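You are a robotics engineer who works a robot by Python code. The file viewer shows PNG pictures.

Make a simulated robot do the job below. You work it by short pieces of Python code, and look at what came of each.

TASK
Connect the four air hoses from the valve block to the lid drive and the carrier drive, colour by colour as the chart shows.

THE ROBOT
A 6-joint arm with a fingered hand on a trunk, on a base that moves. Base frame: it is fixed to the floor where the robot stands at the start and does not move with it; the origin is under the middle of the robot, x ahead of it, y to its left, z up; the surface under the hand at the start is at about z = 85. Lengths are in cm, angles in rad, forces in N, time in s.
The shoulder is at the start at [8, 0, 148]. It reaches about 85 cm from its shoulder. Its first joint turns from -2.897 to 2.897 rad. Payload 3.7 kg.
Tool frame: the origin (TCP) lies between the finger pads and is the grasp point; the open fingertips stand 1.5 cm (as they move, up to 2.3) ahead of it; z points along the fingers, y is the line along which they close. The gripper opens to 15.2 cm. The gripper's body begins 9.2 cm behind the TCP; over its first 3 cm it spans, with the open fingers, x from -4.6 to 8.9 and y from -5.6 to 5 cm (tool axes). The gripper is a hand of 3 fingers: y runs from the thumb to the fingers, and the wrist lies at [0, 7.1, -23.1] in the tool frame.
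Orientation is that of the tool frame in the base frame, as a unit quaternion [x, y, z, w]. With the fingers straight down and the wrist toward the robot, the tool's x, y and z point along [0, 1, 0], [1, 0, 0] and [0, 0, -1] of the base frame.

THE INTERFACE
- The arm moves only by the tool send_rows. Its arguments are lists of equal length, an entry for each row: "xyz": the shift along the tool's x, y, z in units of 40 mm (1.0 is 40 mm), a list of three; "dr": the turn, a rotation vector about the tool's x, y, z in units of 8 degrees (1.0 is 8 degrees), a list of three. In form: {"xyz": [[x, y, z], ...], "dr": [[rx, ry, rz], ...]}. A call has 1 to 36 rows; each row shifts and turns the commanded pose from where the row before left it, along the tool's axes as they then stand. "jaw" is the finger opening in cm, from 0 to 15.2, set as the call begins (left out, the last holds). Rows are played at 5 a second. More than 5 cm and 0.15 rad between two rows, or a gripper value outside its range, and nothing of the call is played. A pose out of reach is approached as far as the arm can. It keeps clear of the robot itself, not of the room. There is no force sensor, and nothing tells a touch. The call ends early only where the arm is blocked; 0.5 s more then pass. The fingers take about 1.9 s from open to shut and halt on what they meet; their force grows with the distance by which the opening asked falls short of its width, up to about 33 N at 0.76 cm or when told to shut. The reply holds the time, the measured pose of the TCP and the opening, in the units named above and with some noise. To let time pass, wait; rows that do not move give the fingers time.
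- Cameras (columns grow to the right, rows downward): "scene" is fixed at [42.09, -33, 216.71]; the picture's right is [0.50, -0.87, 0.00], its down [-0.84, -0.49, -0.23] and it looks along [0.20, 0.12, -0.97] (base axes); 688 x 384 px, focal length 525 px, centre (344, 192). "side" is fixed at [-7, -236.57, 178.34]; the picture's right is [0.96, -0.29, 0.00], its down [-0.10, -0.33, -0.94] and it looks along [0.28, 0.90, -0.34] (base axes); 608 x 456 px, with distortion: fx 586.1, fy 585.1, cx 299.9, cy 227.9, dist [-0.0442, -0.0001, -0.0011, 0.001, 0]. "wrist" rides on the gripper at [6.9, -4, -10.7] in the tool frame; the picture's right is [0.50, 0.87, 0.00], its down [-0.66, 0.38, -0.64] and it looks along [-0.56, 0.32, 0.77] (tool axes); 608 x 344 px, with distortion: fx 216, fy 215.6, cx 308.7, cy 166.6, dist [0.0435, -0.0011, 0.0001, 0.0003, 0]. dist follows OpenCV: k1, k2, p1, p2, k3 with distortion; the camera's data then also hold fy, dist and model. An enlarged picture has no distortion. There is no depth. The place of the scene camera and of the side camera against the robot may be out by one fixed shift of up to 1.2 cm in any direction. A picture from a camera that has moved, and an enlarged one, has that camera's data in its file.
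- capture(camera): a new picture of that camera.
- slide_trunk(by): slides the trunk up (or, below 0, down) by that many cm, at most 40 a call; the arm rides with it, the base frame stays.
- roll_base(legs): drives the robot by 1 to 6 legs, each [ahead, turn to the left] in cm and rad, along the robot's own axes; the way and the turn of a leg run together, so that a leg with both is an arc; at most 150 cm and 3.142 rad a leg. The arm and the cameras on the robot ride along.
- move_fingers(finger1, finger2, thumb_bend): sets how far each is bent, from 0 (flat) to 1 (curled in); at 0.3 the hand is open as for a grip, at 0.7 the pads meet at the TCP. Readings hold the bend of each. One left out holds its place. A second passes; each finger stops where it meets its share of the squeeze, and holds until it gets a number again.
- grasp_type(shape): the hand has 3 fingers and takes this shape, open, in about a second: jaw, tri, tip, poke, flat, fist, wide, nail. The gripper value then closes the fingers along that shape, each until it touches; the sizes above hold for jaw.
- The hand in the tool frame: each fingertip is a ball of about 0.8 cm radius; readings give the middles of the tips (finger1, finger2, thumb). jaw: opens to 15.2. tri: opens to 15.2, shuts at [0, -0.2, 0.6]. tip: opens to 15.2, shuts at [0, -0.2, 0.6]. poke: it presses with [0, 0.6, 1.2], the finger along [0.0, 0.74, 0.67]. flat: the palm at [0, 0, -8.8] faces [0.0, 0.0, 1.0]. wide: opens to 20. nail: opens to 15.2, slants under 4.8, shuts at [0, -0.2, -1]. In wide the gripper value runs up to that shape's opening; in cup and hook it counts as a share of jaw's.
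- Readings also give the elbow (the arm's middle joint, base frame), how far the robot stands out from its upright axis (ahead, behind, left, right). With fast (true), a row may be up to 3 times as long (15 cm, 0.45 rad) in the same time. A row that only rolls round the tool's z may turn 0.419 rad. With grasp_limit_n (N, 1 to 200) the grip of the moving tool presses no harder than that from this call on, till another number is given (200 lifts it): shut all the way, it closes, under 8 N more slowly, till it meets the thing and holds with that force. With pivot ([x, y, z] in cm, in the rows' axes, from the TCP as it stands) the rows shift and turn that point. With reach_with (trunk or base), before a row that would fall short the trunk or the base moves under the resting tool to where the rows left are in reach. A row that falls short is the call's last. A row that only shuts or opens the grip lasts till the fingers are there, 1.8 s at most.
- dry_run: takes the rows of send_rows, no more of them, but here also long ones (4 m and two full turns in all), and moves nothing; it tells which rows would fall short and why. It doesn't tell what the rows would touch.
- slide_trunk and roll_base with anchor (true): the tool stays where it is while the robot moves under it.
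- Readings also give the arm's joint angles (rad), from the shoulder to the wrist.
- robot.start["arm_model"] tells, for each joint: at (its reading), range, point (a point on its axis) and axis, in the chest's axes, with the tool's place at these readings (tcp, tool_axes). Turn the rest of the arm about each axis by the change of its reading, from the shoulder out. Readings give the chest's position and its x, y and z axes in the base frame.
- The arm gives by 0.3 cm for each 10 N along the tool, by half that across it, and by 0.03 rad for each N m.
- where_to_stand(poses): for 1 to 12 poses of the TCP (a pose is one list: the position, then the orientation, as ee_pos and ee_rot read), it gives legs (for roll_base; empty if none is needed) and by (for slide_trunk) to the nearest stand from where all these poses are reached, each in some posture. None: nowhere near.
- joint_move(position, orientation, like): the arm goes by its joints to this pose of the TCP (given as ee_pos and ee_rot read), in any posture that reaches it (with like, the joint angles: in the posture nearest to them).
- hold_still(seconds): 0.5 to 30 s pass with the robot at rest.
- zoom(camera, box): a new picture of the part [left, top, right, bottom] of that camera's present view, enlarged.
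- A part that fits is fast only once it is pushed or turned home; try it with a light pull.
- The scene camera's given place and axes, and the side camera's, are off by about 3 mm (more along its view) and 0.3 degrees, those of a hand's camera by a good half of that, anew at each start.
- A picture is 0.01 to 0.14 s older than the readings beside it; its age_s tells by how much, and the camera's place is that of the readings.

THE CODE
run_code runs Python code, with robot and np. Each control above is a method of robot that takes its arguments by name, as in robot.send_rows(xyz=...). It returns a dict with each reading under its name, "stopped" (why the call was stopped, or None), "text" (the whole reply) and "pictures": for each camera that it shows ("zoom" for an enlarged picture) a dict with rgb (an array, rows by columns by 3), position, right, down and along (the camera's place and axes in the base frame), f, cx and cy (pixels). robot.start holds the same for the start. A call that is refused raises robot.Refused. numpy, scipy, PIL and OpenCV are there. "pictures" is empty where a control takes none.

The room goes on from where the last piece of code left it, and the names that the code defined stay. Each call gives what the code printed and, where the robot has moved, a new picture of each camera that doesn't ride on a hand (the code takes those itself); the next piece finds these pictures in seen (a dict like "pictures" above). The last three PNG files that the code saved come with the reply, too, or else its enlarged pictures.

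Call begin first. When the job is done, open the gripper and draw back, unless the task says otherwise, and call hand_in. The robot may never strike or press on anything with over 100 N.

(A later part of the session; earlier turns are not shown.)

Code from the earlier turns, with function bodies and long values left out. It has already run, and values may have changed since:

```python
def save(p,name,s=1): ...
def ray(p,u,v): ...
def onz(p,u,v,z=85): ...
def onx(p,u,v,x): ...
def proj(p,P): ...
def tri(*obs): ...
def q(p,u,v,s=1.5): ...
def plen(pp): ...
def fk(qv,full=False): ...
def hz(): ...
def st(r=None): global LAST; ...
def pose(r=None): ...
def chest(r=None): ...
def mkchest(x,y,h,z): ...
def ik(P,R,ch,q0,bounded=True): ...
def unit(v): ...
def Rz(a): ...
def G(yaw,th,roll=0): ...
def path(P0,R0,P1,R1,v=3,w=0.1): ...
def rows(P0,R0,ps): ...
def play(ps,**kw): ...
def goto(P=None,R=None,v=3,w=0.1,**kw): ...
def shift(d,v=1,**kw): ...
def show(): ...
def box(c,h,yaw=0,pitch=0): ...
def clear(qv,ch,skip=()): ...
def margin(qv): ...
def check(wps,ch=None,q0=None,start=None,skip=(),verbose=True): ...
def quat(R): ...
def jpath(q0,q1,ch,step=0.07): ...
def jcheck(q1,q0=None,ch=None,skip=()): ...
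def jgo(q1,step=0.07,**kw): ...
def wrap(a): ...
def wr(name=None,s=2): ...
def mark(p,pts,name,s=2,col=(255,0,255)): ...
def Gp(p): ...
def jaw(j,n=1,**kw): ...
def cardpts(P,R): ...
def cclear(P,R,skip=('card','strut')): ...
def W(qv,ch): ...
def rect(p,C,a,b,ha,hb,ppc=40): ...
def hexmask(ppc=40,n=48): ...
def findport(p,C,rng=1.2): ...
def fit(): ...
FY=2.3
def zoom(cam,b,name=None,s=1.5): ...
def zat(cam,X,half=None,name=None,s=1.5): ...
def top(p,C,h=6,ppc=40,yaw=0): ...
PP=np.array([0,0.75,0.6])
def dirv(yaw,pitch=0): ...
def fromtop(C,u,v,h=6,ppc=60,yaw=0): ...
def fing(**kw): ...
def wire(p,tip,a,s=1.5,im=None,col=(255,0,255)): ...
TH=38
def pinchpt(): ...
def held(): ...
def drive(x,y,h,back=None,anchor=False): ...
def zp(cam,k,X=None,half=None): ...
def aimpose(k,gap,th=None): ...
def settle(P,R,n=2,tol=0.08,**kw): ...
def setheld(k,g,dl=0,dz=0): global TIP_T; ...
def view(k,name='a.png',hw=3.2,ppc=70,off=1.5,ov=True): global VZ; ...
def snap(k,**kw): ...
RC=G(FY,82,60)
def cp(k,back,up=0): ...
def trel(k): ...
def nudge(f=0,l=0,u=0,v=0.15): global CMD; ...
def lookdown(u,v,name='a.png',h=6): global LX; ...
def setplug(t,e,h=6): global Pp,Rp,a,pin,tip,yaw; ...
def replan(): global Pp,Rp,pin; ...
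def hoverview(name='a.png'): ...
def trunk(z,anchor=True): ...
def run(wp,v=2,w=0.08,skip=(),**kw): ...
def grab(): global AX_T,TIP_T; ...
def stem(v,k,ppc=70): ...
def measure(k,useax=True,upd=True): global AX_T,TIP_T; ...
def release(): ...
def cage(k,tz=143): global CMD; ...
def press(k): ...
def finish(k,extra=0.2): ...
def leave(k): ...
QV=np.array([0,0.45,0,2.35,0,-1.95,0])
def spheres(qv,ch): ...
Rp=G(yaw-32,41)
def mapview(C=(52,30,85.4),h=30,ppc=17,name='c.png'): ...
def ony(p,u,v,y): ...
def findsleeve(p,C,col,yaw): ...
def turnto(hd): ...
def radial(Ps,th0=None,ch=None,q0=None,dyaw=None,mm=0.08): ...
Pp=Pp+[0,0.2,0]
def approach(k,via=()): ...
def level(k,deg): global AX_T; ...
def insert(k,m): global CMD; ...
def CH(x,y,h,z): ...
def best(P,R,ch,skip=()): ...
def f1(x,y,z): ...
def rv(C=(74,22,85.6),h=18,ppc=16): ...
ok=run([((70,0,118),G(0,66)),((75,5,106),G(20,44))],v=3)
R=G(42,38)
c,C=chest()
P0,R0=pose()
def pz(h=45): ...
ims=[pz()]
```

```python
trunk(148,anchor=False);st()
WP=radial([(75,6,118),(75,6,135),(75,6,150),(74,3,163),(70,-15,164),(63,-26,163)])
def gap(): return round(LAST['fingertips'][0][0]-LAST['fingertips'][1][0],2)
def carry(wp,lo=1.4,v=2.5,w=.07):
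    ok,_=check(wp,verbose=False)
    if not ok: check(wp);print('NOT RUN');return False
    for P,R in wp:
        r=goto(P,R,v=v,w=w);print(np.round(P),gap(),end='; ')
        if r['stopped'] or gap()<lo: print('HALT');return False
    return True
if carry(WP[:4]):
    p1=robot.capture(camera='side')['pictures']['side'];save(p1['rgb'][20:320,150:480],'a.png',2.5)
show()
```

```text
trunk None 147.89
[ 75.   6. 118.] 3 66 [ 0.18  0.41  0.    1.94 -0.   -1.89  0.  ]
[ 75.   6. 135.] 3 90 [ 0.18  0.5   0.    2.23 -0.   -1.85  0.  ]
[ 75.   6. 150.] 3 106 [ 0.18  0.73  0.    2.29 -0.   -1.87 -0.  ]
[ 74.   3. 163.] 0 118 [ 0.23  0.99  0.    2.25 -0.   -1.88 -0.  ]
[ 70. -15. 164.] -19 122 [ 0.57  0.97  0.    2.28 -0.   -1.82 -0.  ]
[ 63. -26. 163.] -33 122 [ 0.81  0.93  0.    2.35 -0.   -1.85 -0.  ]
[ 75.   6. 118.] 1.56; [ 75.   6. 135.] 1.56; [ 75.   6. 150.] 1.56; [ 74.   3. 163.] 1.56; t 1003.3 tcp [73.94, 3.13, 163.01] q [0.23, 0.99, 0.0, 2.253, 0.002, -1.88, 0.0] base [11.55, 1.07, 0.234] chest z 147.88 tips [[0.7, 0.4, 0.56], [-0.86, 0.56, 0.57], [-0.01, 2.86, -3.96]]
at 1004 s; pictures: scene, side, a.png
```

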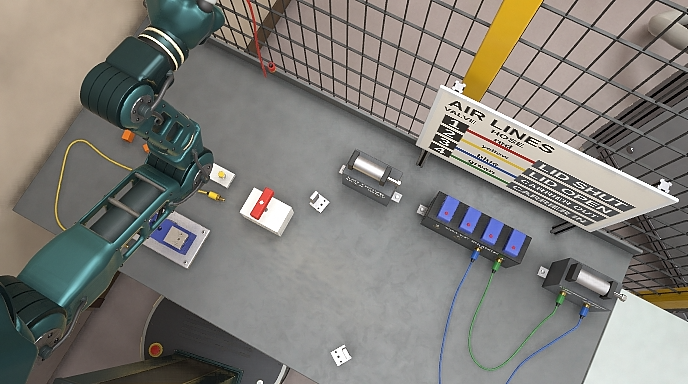

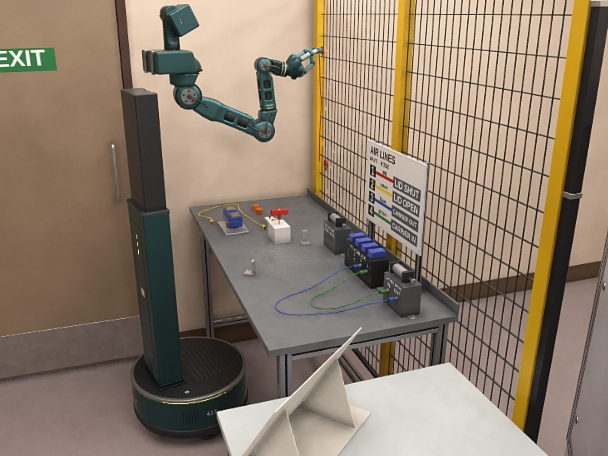

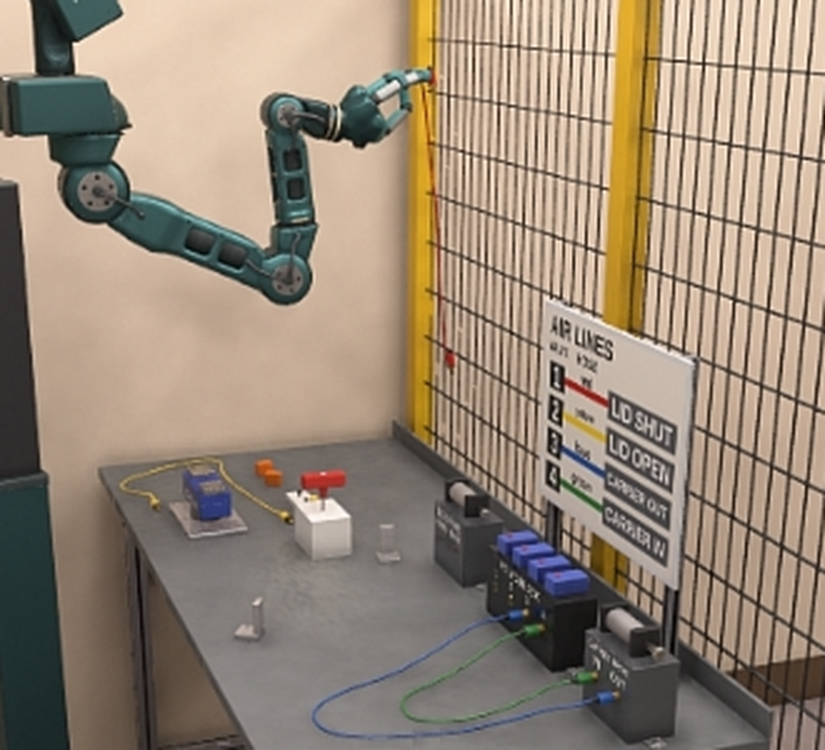

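```python
if carry(WP[4:],v=1.6,w=.04):
    st(robot.hold_still(seconds=2))
    W2=radial([(62.5,-27,152),(62.5,-27,141)])
    carry(W2,v=1.5);st(robot.hold_still(seconds=1))
zat('side',np.array([62,-27,95]),70,'a.png');show()
```

```text
off by [ 0.06 -0.26  0.21] 0.2
[ 70. -15. 164.] 1.56; [ 63. -26. 163.] 1.56; [ 62.5 -27.  152. ] -34 110 [ 0.83  0.72  0.    2.42 -0.   -1.92 -0.  ]
[ 62.5 -27.  141. ] -34 98 [ 0.83  0.52  0.    2.41 -0.   -1.91 -0.  ]
[ 62. -27. 152.] 1.56; [ 62. -27. 141.] 1.56; t 1022.2 tcp [62.3, -26.95, 141.03] q [0.836, 0.52, 0.0, 2.417, 0.002, -1.927, 0.0] base [11.55, 1.07, 0.234] chest z 147.88 tips [[0.7, 0.4, 0.56], [-0.86, 0.56, 0.57], [0.02, 3.0, -4.02]]
at 1023 s; pictures: scene, side, a.png
```

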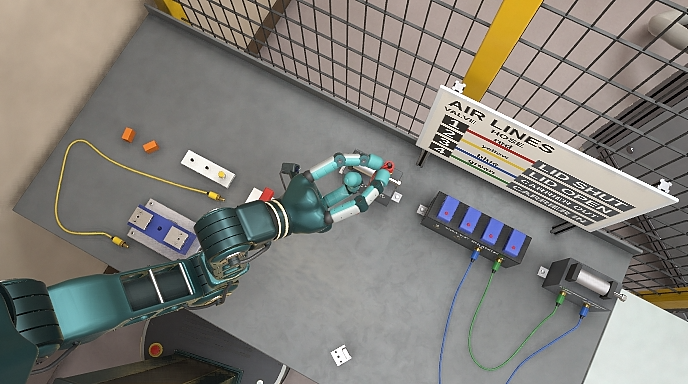

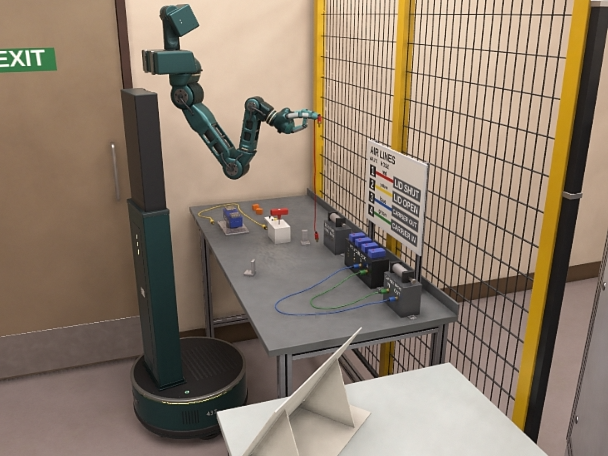

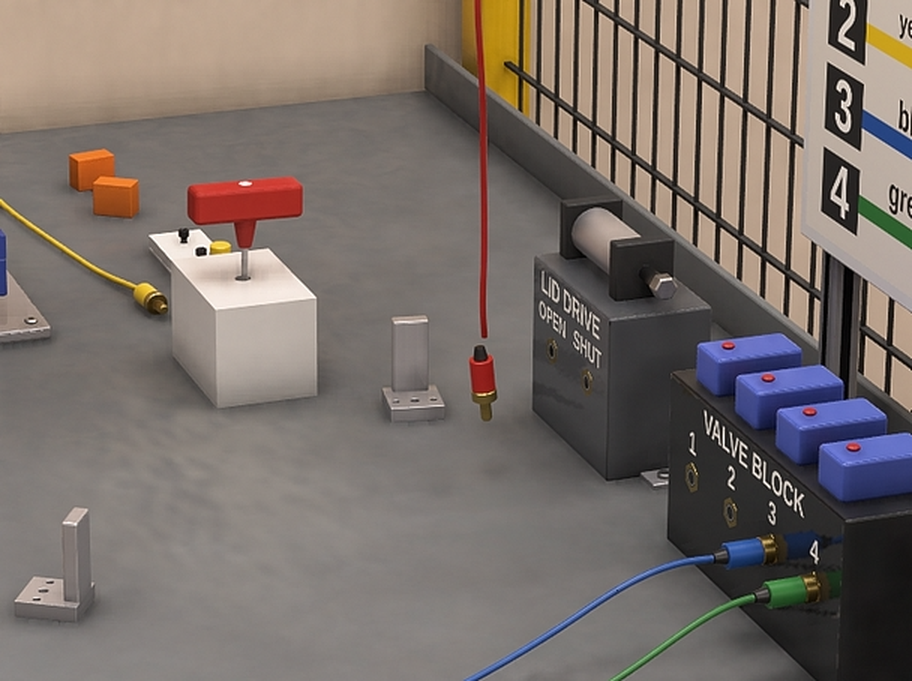

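```python
W3=radial([(62,-27,137),(57,-27.5,132),(50,-29,124),(44,-32,114),(43,-39,105)])
W3+=[(np.array([50,-42,98.]),G(-25,38)),(np.array([58,-42,94.]),G(-10,38))]
check(W3)
if carry(W3[:5],v=1.5,w=.06):
    trunk(141)
    carry(W3[5:],v=1.5,w=.06)
show();zat('side',np.array([55,-35,90]),70,'a.png');mapview((52,-35,85.4),h=22,ppc=18)
```

```text
[ 62. -27. 137.] -35 94 [ 0.84  0.44  0.    2.4  -0.   -1.9   0.  ]
[ 57.  -27.5 132. ] -39 90 [ 0.91  0.28  0.    2.49 -0.   -1.89  0.  ]
[ 50. -29. 124.] -46 90 [ 1.03 -0.06  0.    2.48 -0.   -1.55  0.  ]
[ 44. -32. 114.] -54 66 [ 1.18  0.01  0.    2.35 -0.   -1.9   0.  ]
[ 43. -39. 105.] -60 50 [ 1.28  0.21  0.    1.88 -0.   -1.92  0.  ]
[ 62. -27. 137.] err 0.0 clear (19.7, 'key2', 6) margin 0.09 q [ 0.84  0.44  0.    2.4  -0.   -1.9   0.  ]
[ 57.  -27.5 132. ] err 0.0 clear (20.0, 'key2', 6) margin 0.08 q [ 0.91  0.28  0.    2.49 -0.   -1.89  0.  ]
[ 50. -29. 124.] err 0.0 clear (19.0, 'fix', 6) margin 0.06 q [ 1.03 -0.06  0.    2.48 -0.   -1.55  0.  ]
[ 44. -32. 114.] err 0.0 clear (19.4, 'fix', 6) margin 0.09 q [ 1.18  0.01  0.    2.35 -0.   -1.9   0.  ]
[ 43. -39. 105.] err 0.0 clear (14.0, 'br1', 30) margin 0.08 q [ 1.28  0.21  0.    1.88 -0.   -1.92  0.  ]
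[ 50. -42.  98.] err 0.0 clear (11.4, 'br1', 31) margin 0.1 q [ 1.29  0.55  0.    1.15 -0.02 -1.73 -0.62]
[ 58. -42.  94.] err 0.64 clear (8.5, 'table', 23) margin 0.2 q [ 1.19  0.93  0.    0.23 -0.03 -1.17 -0.76]
off by [ 0.12  0.16 -0.25] 0.2
[ 62. -27. 137.] 1.56; [ 57. -28. 132.] 1.56; [ 50. -29. 124.] 1.56; [ 44. -32. 114.] 1.56; [ 43. -39. 105.] 1.56; trunk None 145.22
[ 50. -42.  98.] 1.56; [ 58. -42.  94.] 1.56; t 1041.7 tcp [58.14, -41.89, 93.8] q [1.189, 0.874, 0.0, 0.463, -0.026, -1.365, -0.777] base [11.55, 1.07, 0.234] chest z 145.16 tips [[0.7, 0.4, 0.56], [-0.86, 0.56, 0.57], [0.06, 2.94, -4.17]]
at 1043 s; pictures: scene, side, a.png, c.png
```

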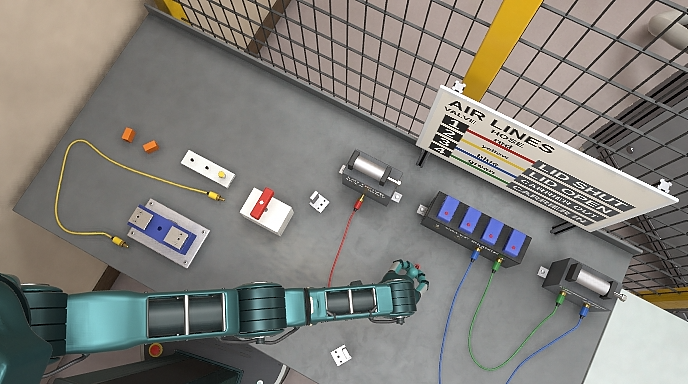

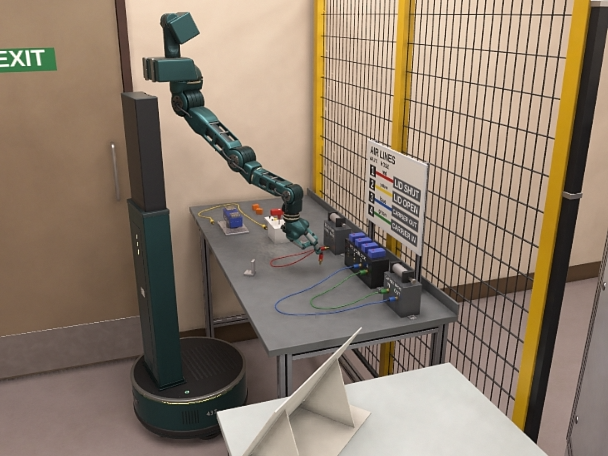

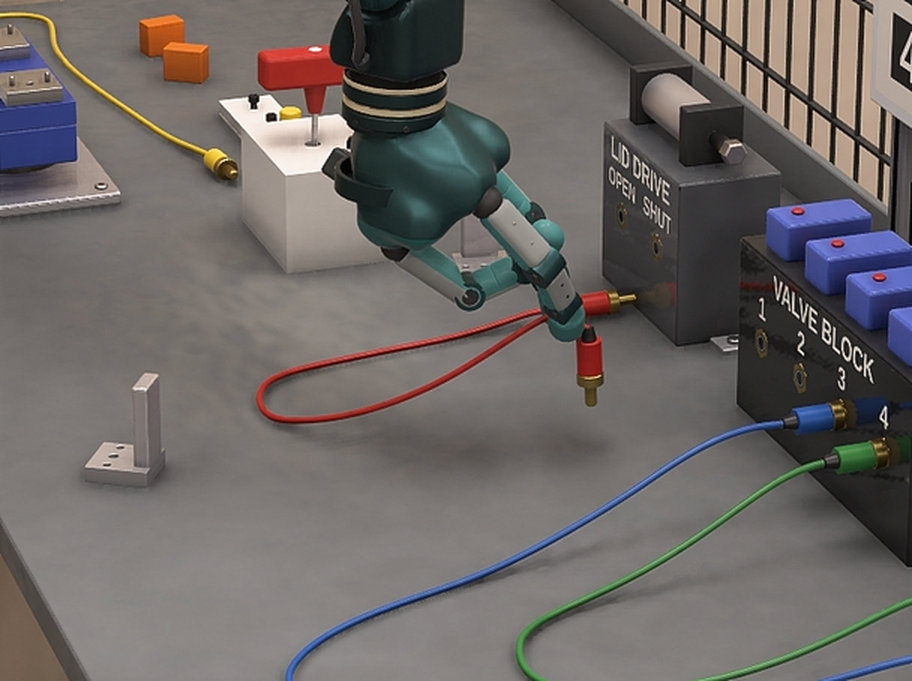

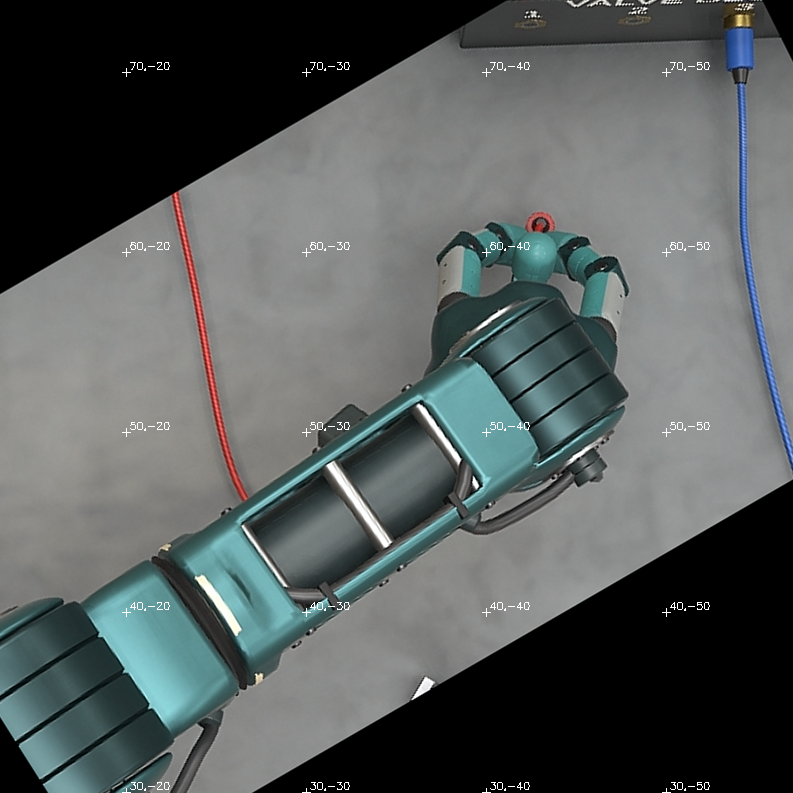

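```python
trunk(138);R=G(-5,38)
if run([((58.5,-42,92),R),((57,-42,89.7),R),((54.5,-42,87.6),R),((53,-42,86.4),R)],v=0.8,skip=('table',)):
    fing(finger1=0.6,finger2=0.6);P0,R0=pose();goto(P0+[-1,0,5],R0,v=1.5);trunk(148,anchor=False)
    run(radial([(52,-42,115)]),v=3)
show();mapview((55,-33,85.4),h=22,ppc=18)
```

```text
trunk None 137.76
[ 58.5 -42.   92. ] err 0.0 clear (12.1, 'valve', 23) margin 0.39 q [ 1.19  0.83  0.    0.77 -0.03 -1.62 -0.87]
[ 57.  -42.   89.7] err 0.0 clear (10.5, 'br1', 22) margin 0.44 q [ 1.22  0.8   0.    0.75 -0.03 -1.56 -0.89]
[ 54.5 -42.   87.6] err 0.0 clear (7.3, 'br1', 22) margin 0.45 q [ 1.26  0.74  0.    0.78 -0.03 -1.54 -0.93]
[ 53.  -42.   86.4] err 0.0 clear (5.5, 'br1', 22) margin 0.49 q [ 1.28  0.71  0.    0.79 -0.03 -1.52 -0.96]
bend [0.6, 0.6, 1.0] [[2.43, 1.38, 0.61], [-2.32, 1.42, 0.61], [0.01, 2.91, -4.0]]
trunk None 147.97
[ 52. -42. 115.] -54 62 [ 1.17  0.39  0.    1.88 -0.   -1.89  0.  ]
[ 52. -42. 115.] err 0.0 clear (16.1, 'br1', 31) margin 0.11 q [ 1.17  0.39  0.    1.88 -0.   -1.89  0.  ]
t 1062.2 tcp [52.08, -41.92, 115.24] q [1.168, 0.396, 0.0, 1.881, -0.003, -1.892, -0.003] base [11.55, 1.07, 0.234] chest z 147.97 tips [[2.43, 1.38, 0.61], [-2.32, 1.42, 0.61], [0.02, 2.91, -3.91]]
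at 1062 s; pictures: scene, side, c.png
```

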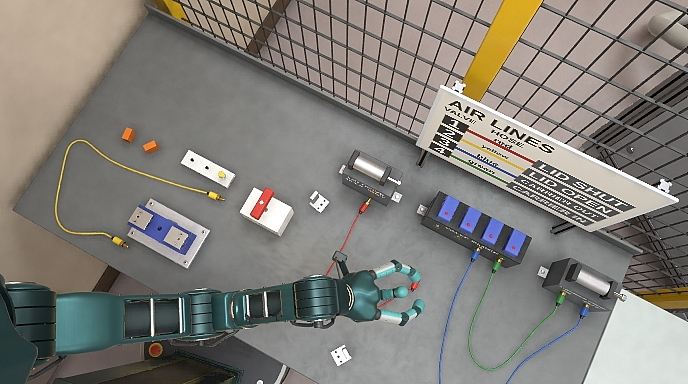

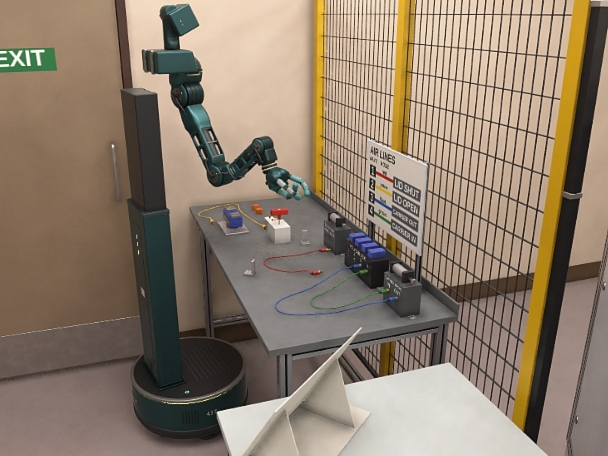

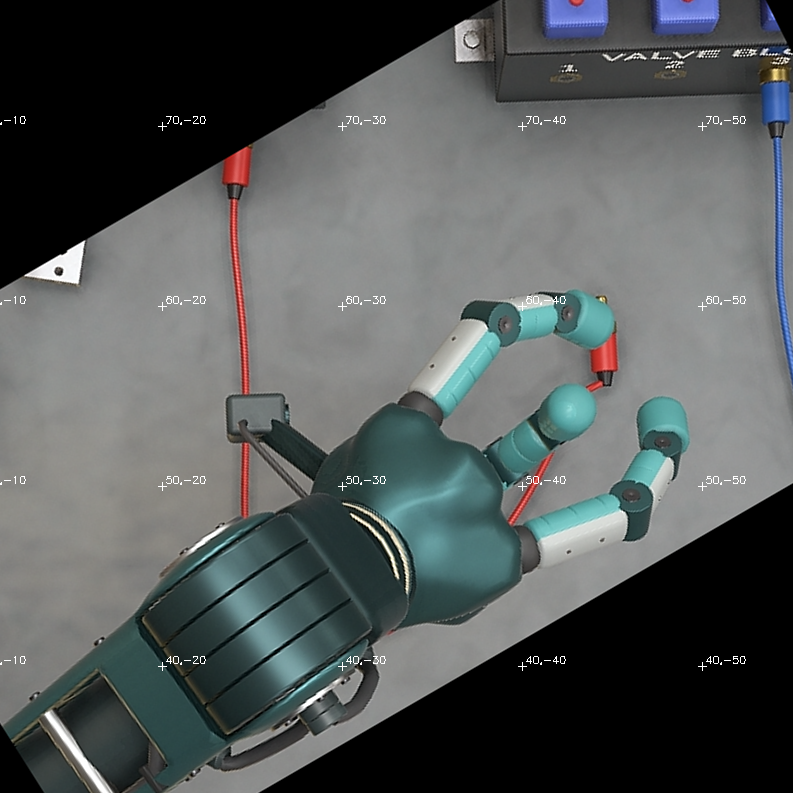

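```python
if jcheck(QV)>5:
    jgo(QV)
    r=st(robot.roll_base(legs=[[-4.5,0]]));print(r['stopped'],r['robot x, y, heading'])
    drive(10,-38,0,back=False);show()
    mapview((55,-33,85.4),h=22,ppc=18)
```

```text
jcheck clear (14.4, 'chart', 23) min tcp z 115.1 end [ 70.54  15.05 134.66] [ 0.97  0.23 -0.02]
None [6.78, -0.07, 0.235]
drive None [9.2, -38.09, -0.038]
t 1078.2 tcp [69.94, -40.77, 134.89] q [0.014, 0.45, 0.0, 2.358, 0.016, -1.957, 0.002] base [9.2, -38.09, -0.038] chest z 147.94 tips [[2.43, 1.38, 0.61], [-2.32, 1.42, 0.61], [-0.01, 2.87, -3.9]]
at 1078 s; pictures: scene, side, c.png
```

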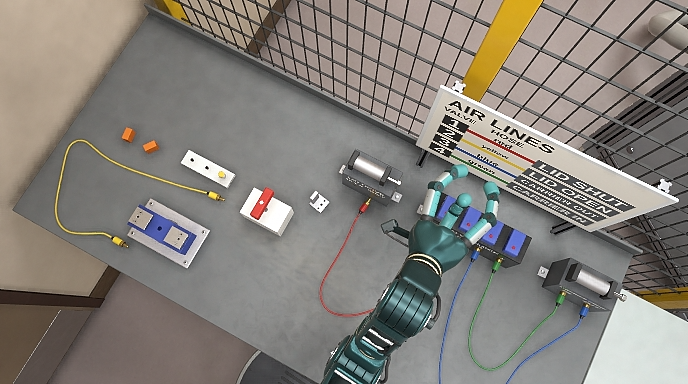

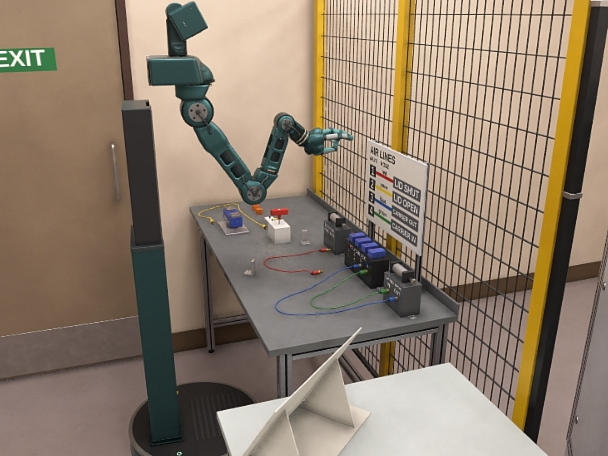

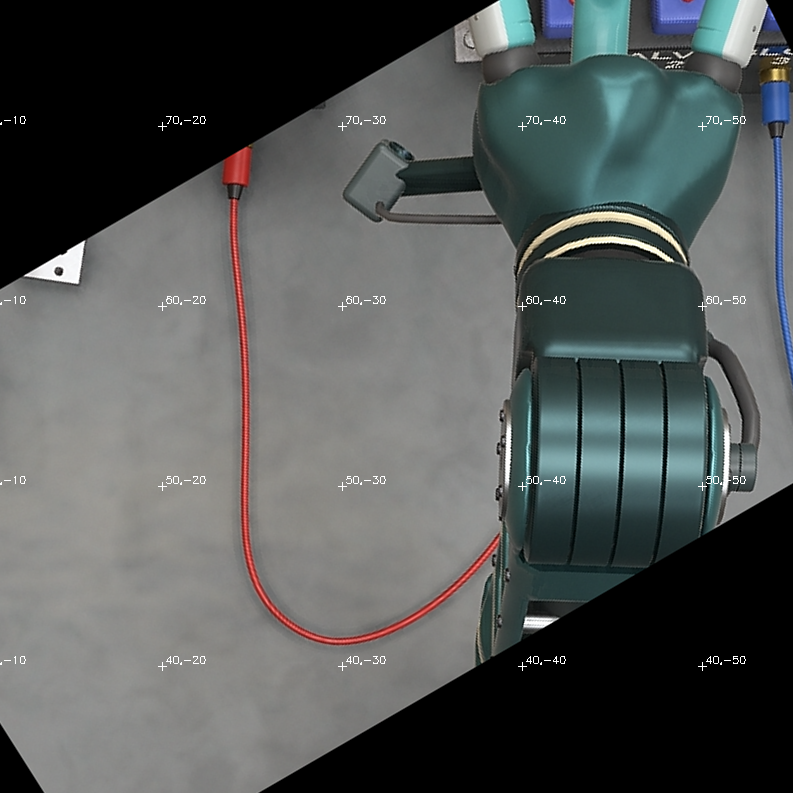

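```python
run([((62,-25,118),G(15,74)),((60,-25,104),G(10,46))],v=3)
lookdown(414,287);show()
```

```text
[ 62. -25. 118.] err 0.0 clear (13.9, 'chart', 23) margin 0.05 q [-0.36  0.08  0.    2.31 -0.03 -1.81  0.04]
[ 60. -25. 104.] err 0.0 clear (9.9, 'lid', 24) margin 0.01 q [-0.39  0.16  0.    1.94 -0.02 -2.    0.17]
[ 56.73 -44.65  85.75]
t 1082.7 tcp [59.8, -25.23, 104.05] q [-0.382, 0.155, 0.0, 1.951, -0.019, -2.0, 0.162] base [9.2, -38.09, -0.038] chest z 148.02 tips [[2.43, 1.38, 0.61], [-2.32, 1.42, 0.61], [0.01, 2.92, -4.05]]
at 1083 s; pictures: scene, side, a.png
```

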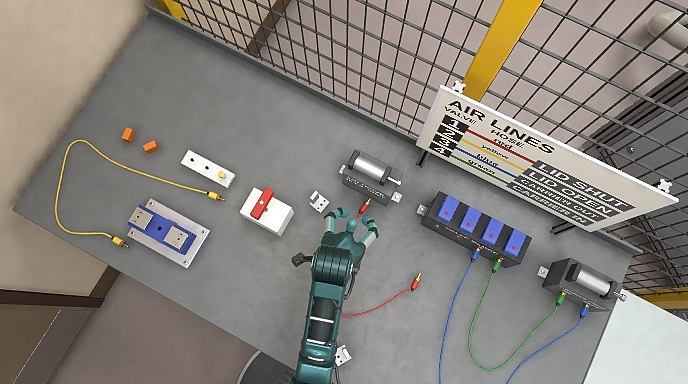

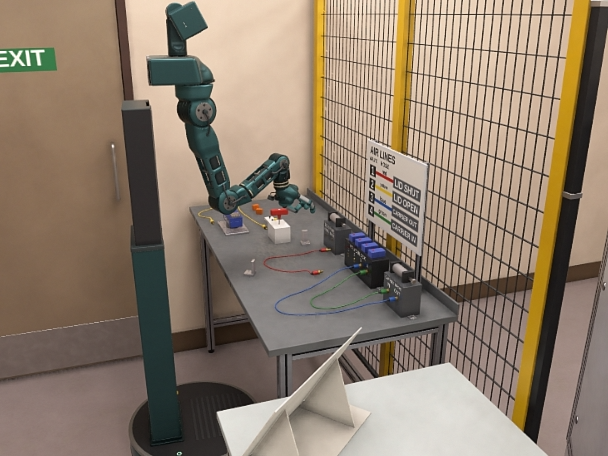

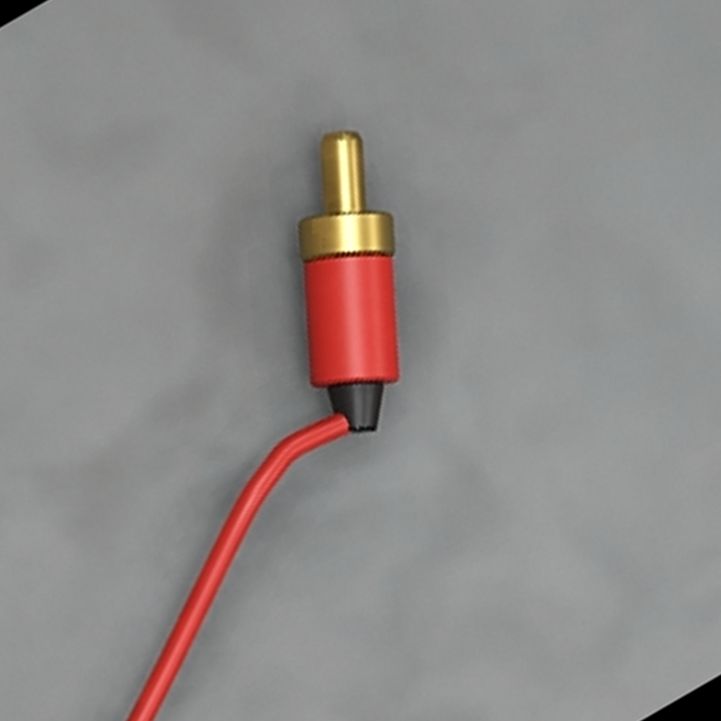

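```python
setplug((341,131),(358,430))
if run([(Pp+[0,0,9],Rp),(Pp+[0,0,2.3],Rp)],skip=('table',)): hoverview()
show()
```

```text
tip [ 60.54 -44.34  85.75] yaw 3.3 len 4.99
[ 56.29 -44.58  94.76] err 0.0 clear (10.3, 'lid', 24) margin 0.02 q [ 0.18  0.05  0.    1.78 -0.01 -1.86 -0.27]
[ 56.29 -44.58  88.06] err 0.0 clear (8.2, 'br1', 22) margin 0.23 q [ 0.18  0.05  0.    1.52 -0.01 -1.6  -0.27]
t 1087.1 tcp [56.42, -44.41, 88.25] q [0.169, 0.045, 0.0, 1.534, -0.012, -1.614, -0.262] base [9.2, -38.09, -0.038] chest z 148.02 tips [[2.43, 1.38, 0.61], [-2.32, 1.42, 0.61], [-0.01, 2.91, -3.99]]
at 1087 s; pictures: scene, side, a.png
```

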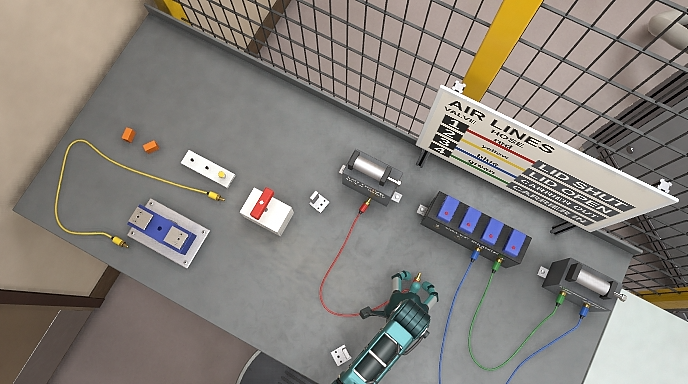

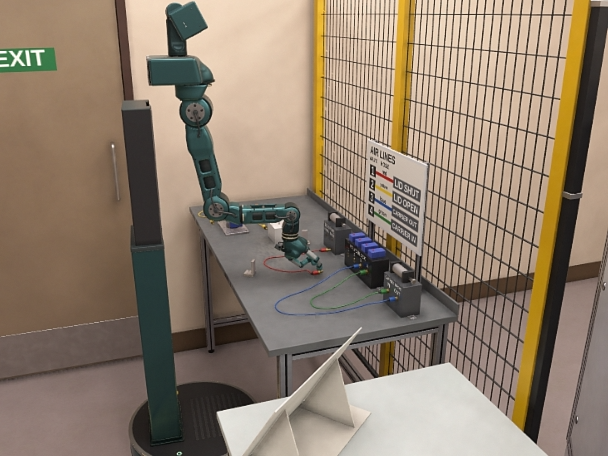

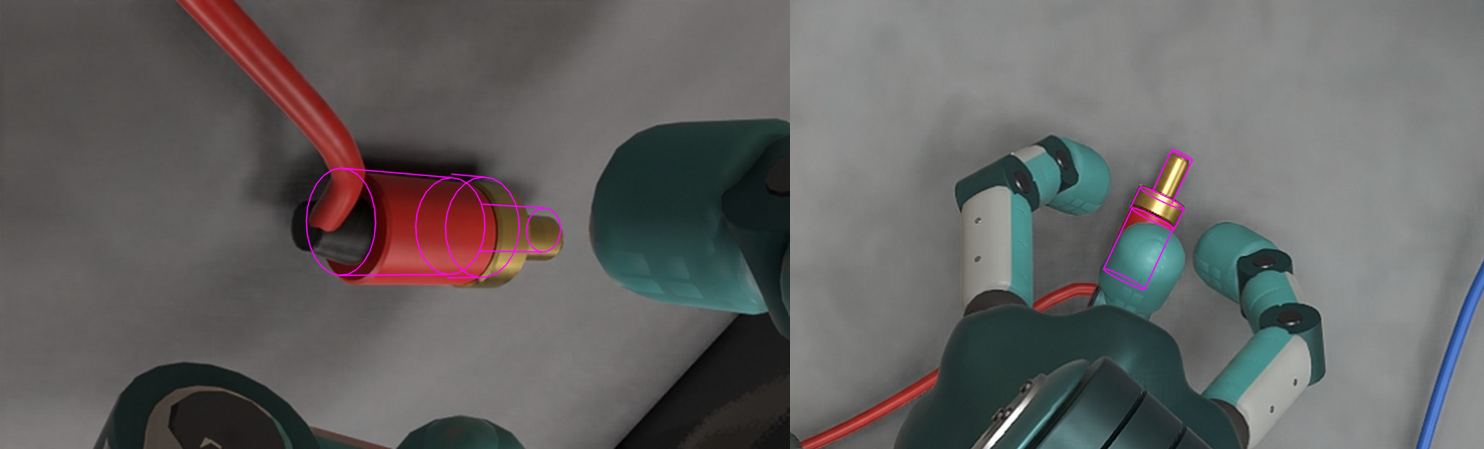

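```python
grab()
if gap()>2.4:
    m=approach('V1',via=[(np.array([59,-43,91.]),G(FY,TH))]);print(m)
```

```text
bend [0.64, 0.64, 1.0] [[1.35, 0.84, 1.19], [-1.28, 0.9, 0.99], [0.03, 3.03, -3.93]]
pinch [ 57.65 -44.56  85.99] want [ 57.25 -44.52  85.75]
[[1.34, 0.78, 1.37], [-1.2, 0.75, 1.36]]
[ 59. -43.  91.] err 0.0 clear (3.4, 'table', 24) margin 0.3 q [ 0.11  0.11  0.    1.56 -0.01 -1.7  -0.19]
[ 65.3  -42.47  91.06] err 0.0 clear (4.6, 'valve', 23) margin 0.33 q [ 0.07  0.29  0.    1.31 -0.   -1.61 -0.15]
[[1.34, 0.78, 1.37], [-1.2, 0.75, 1.36]]
side len 0.76 slope -3.0; scene len 1.0 slope 1.8; tip [-1.86  0.07 -0.17] [0.02, 0.02] yaw,pitch [-1.5   3.83]
side len 0.67 slope -2.6; scene len 1.0 slope -0.2; tip [-0.98  0.03  0.06] [0.0, 0.0] yaw,pitch [0.43 2.42]
[-0.98  0.03  0.06]
at 1097 s; pictures: scene, side, b.png, a.png
```

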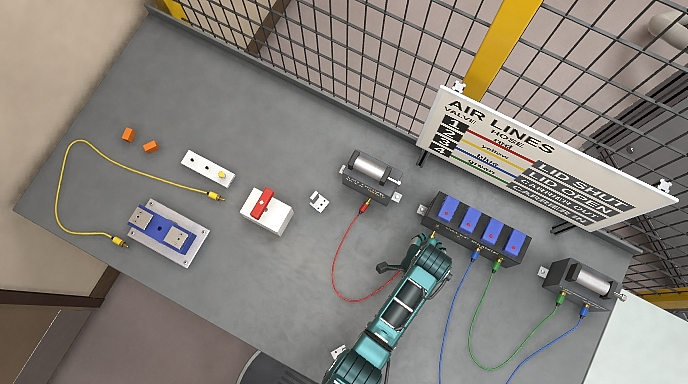

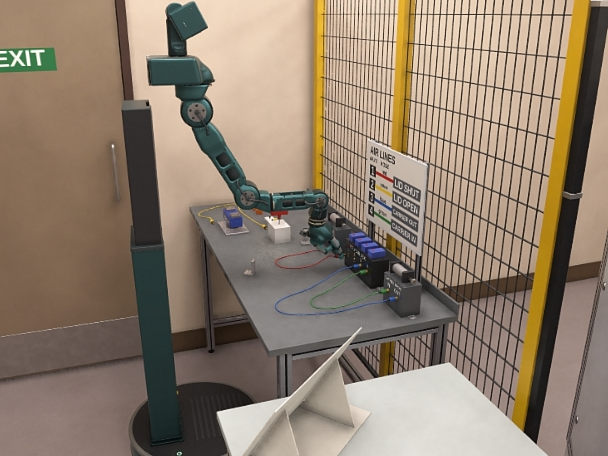

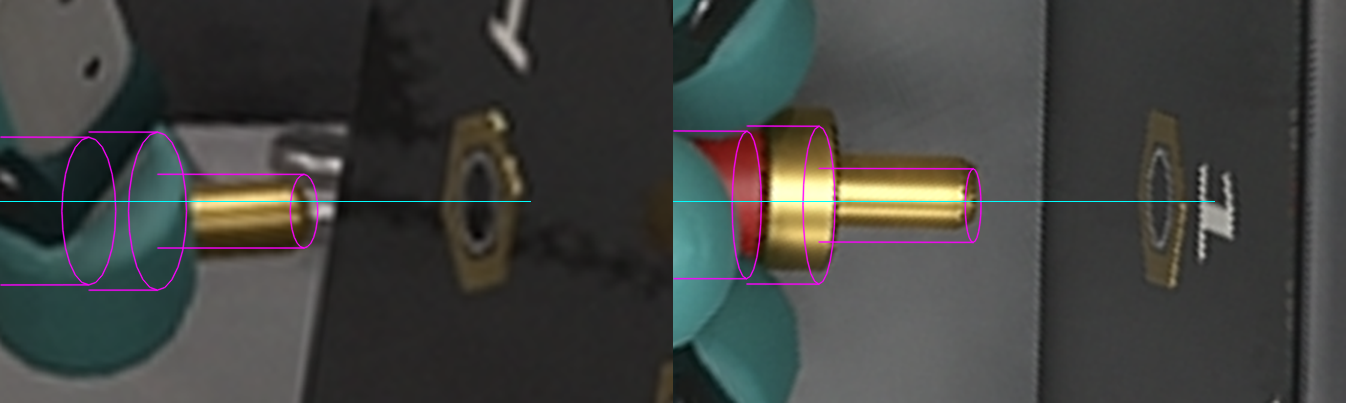

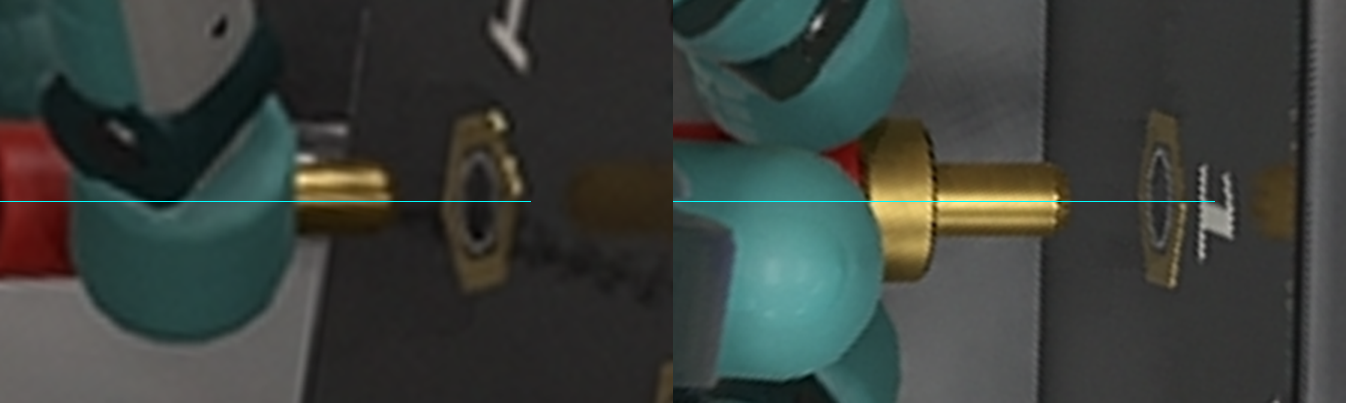

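```python
insert('V1',m*[1,.5,.7]);print(LAST['fingertips'][:2])
nudge(0.6);save(snap('V1',off=1.9),'b.png',0.9);print(LAST['fingertips'][:2])
```

```text
give [ 0.05 -0.09 -0.14] force~ [ 1. -6. -6.]
give [0.03 0.1  0.17] force~ [4. 7. 8.]
[[1.34, 0.78, 1.37], [-1.2, 0.75, 1.36]]
give [ 0.24  0.12 -0.02] force~ [13.  8.  3.]
[[1.34, 0.78, 1.37], [-1.2, 0.75, 1.36]]
at 1103 s; pictures: scene, side, a.png, b.png
```

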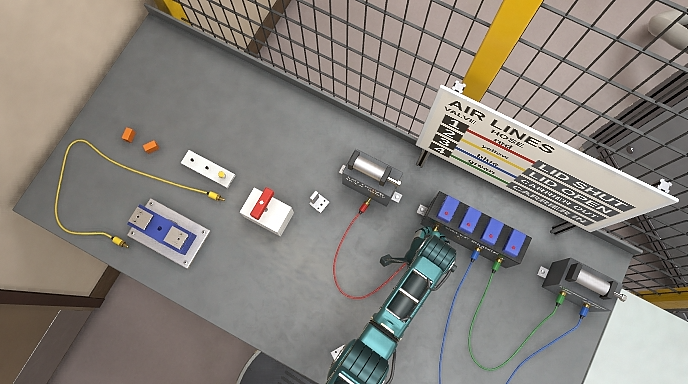

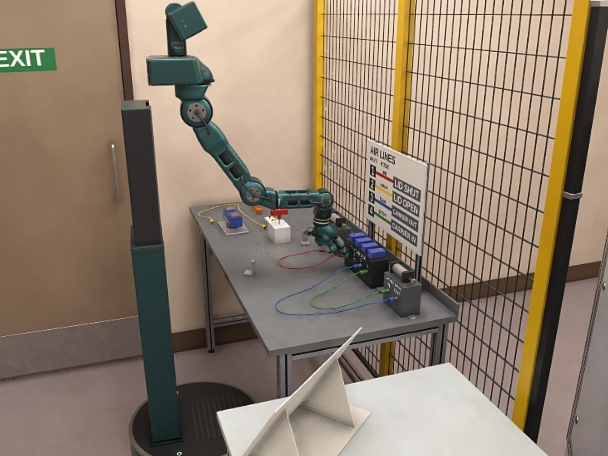

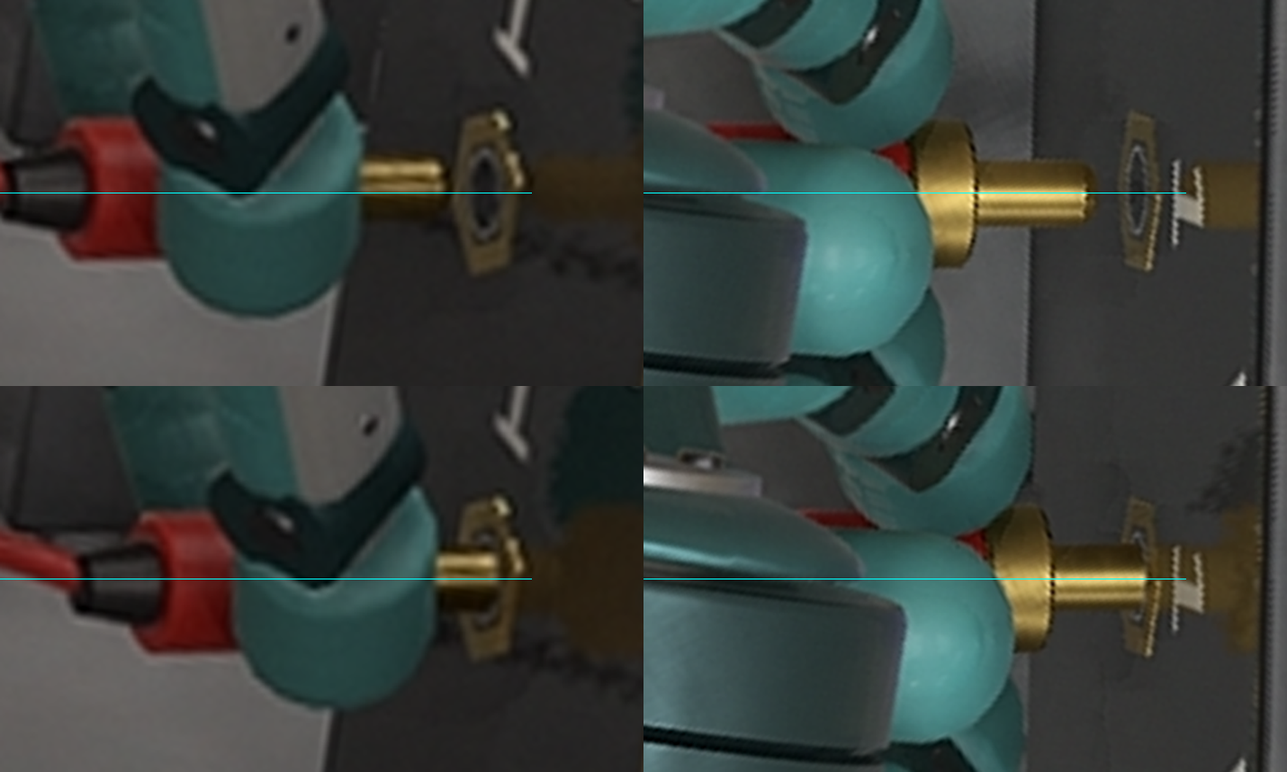

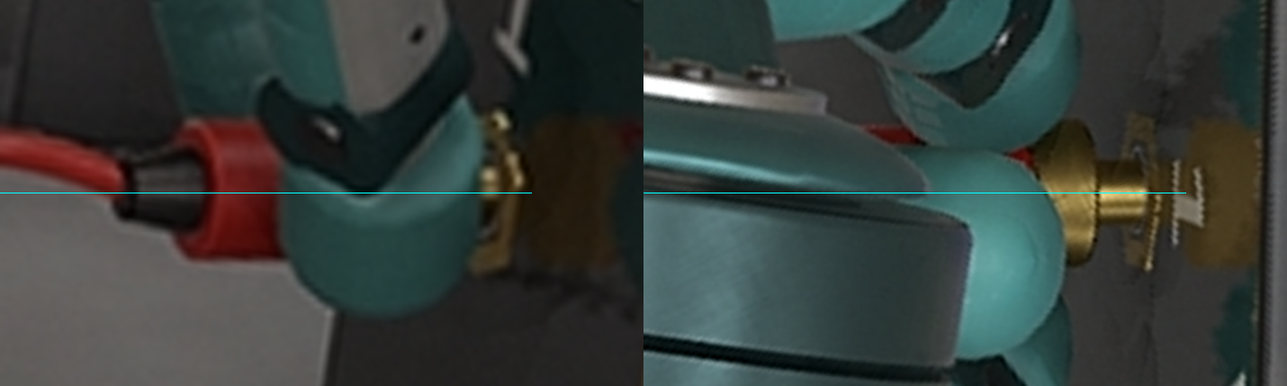

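```python
nudge(0.45,-0.05,0);save(snap('V1',off=1.9),'b.png',0.9);print(LAST['fingertips'][:2])
```

```text
give [ 0.33  0.   -0.1 ] force~ [17. -0.  1.]
[[1.3, 0.72, 1.33], [-1.08, 0.71, 1.35]]
at 1104 s; pictures: scene, side, b.png
```

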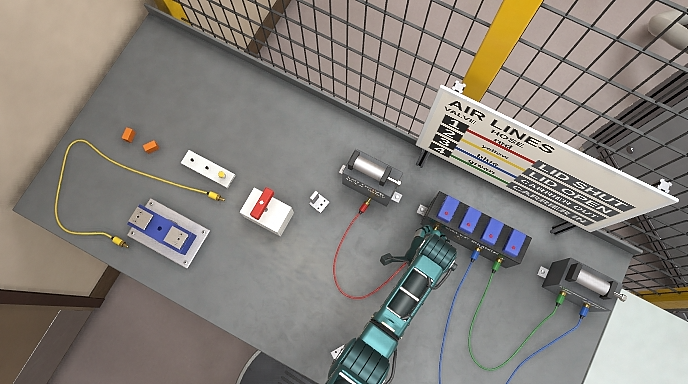

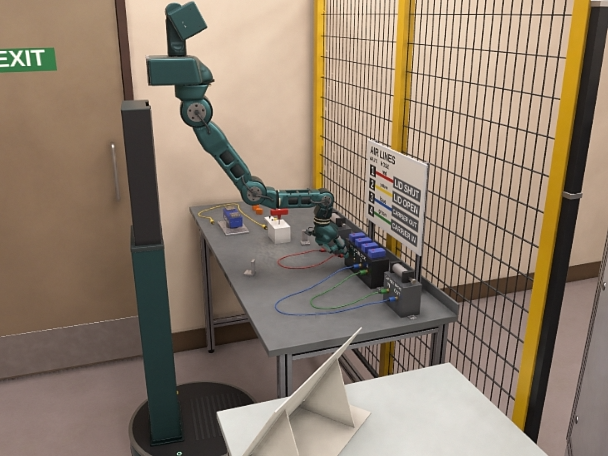

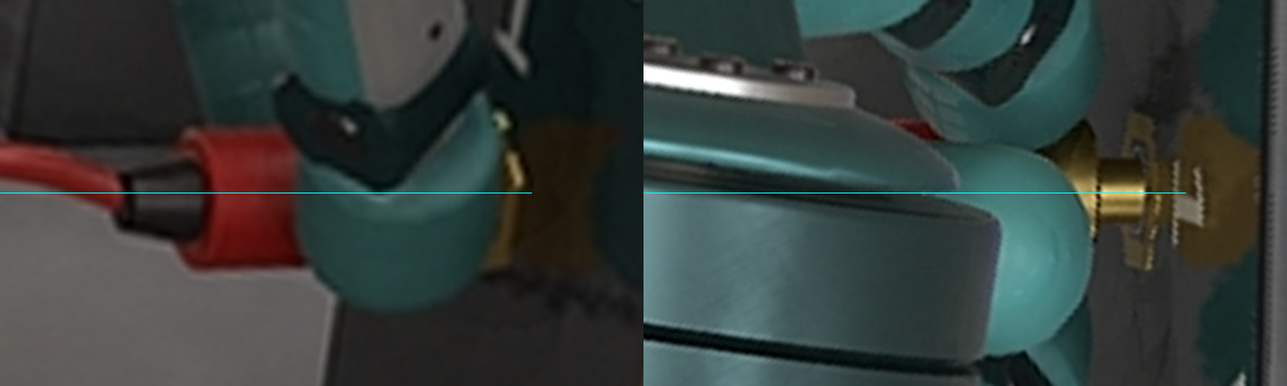

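```python
nudge(-0.25,v=.2);release();im=snap('V1',hw=5,off=3.5,ppc=45);save(im,'b.png')
jaw(3.8);k='V1'
if run([(cp(k,8,7),RC)]):
    trunk(143);show()
```

```text
give [ 0.1   0.01 -0.14] force~ [ 3.  1. -5.]
bend [0.6, 0.6, 1.0] [[2.43, 1.48, 0.71], [-2.29, 1.42, 0.6], [0.03, 2.87, -3.95]]
[ 62.97 -42.54  97.62] err 0.0 clear (4.7, 'valve', 23) margin 0.17 q [ 0.4  -0.06  0.    1.4   1.19 -1.09 -0.37]
trunk None 143.11
t 1114.9 tcp [63.06, -42.62, 97.46] q [0.394, -0.094, 0.0, 1.623, 1.105, -1.155, -0.171] base [9.2, -38.09, -0.038] chest z 143.11 tips [[2.36, 1.36, 0.66], [-2.36, 1.39, 0.63], [0.03, -2.77, 0.61]]
at 1115 s; pictures: scene, side, b.png
```

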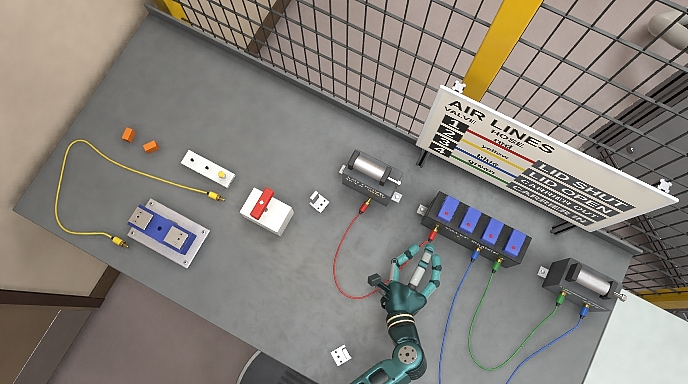

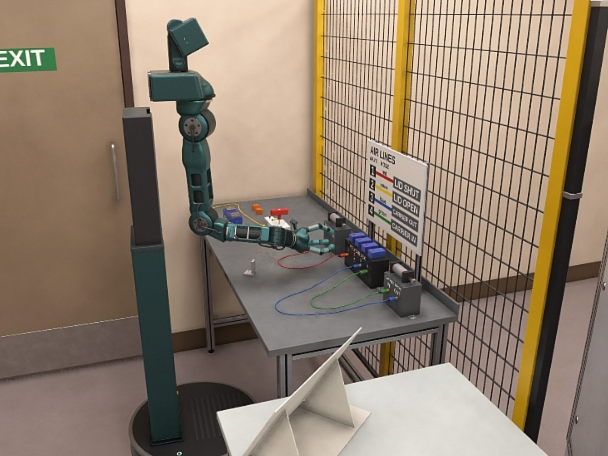

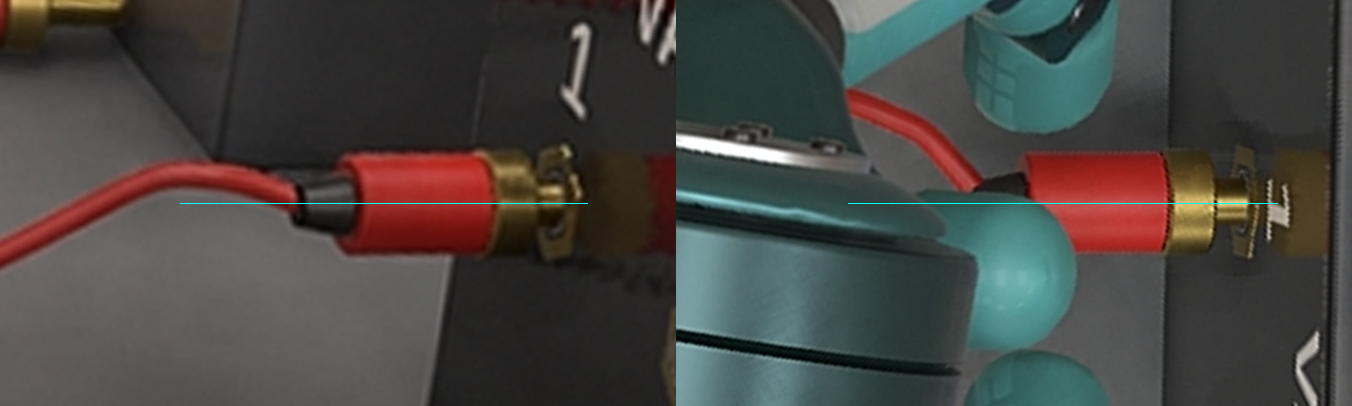

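```python
if run([(cp(k,4.0,4),RC),(cp(k,3.9,-0.08),RC)],v=1.2):
    settle(cp(k,3.9,-0.08),RC,n=1);CMD=pose()[0].copy()
    ims=[snap(k)];print(trel(k))
    jaw(0,grasp_limit_n=200);st();print(trel(k).mean(0),LAST['bend']);ims.append(snap(k));save(np.vstack(ims),'a.png',0.9)
```

```text
[ 66.97 -42.38  94.62] err 0.0 clear (3.4, 'valve', 23) margin 0.9 q [ 0.34  0.03  0.    1.37  1.16 -1.05 -0.27]
[ 67.07 -42.38  90.54] err 0.0 clear (2.0, 'table', 21) margin 0.99 q [ 0.34  0.09  0.    1.14  1.26 -0.99 -0.47]
[[-3.41  0.04  2.9 ]
 [-3.99 -2.34 -1.14]
 [-4.02  2.45 -1.14]]
[-3.99  0.03  0.1 ] [0.7, 0.68, 0.69]
at 1122 s; pictures: scene, side, a.png
```

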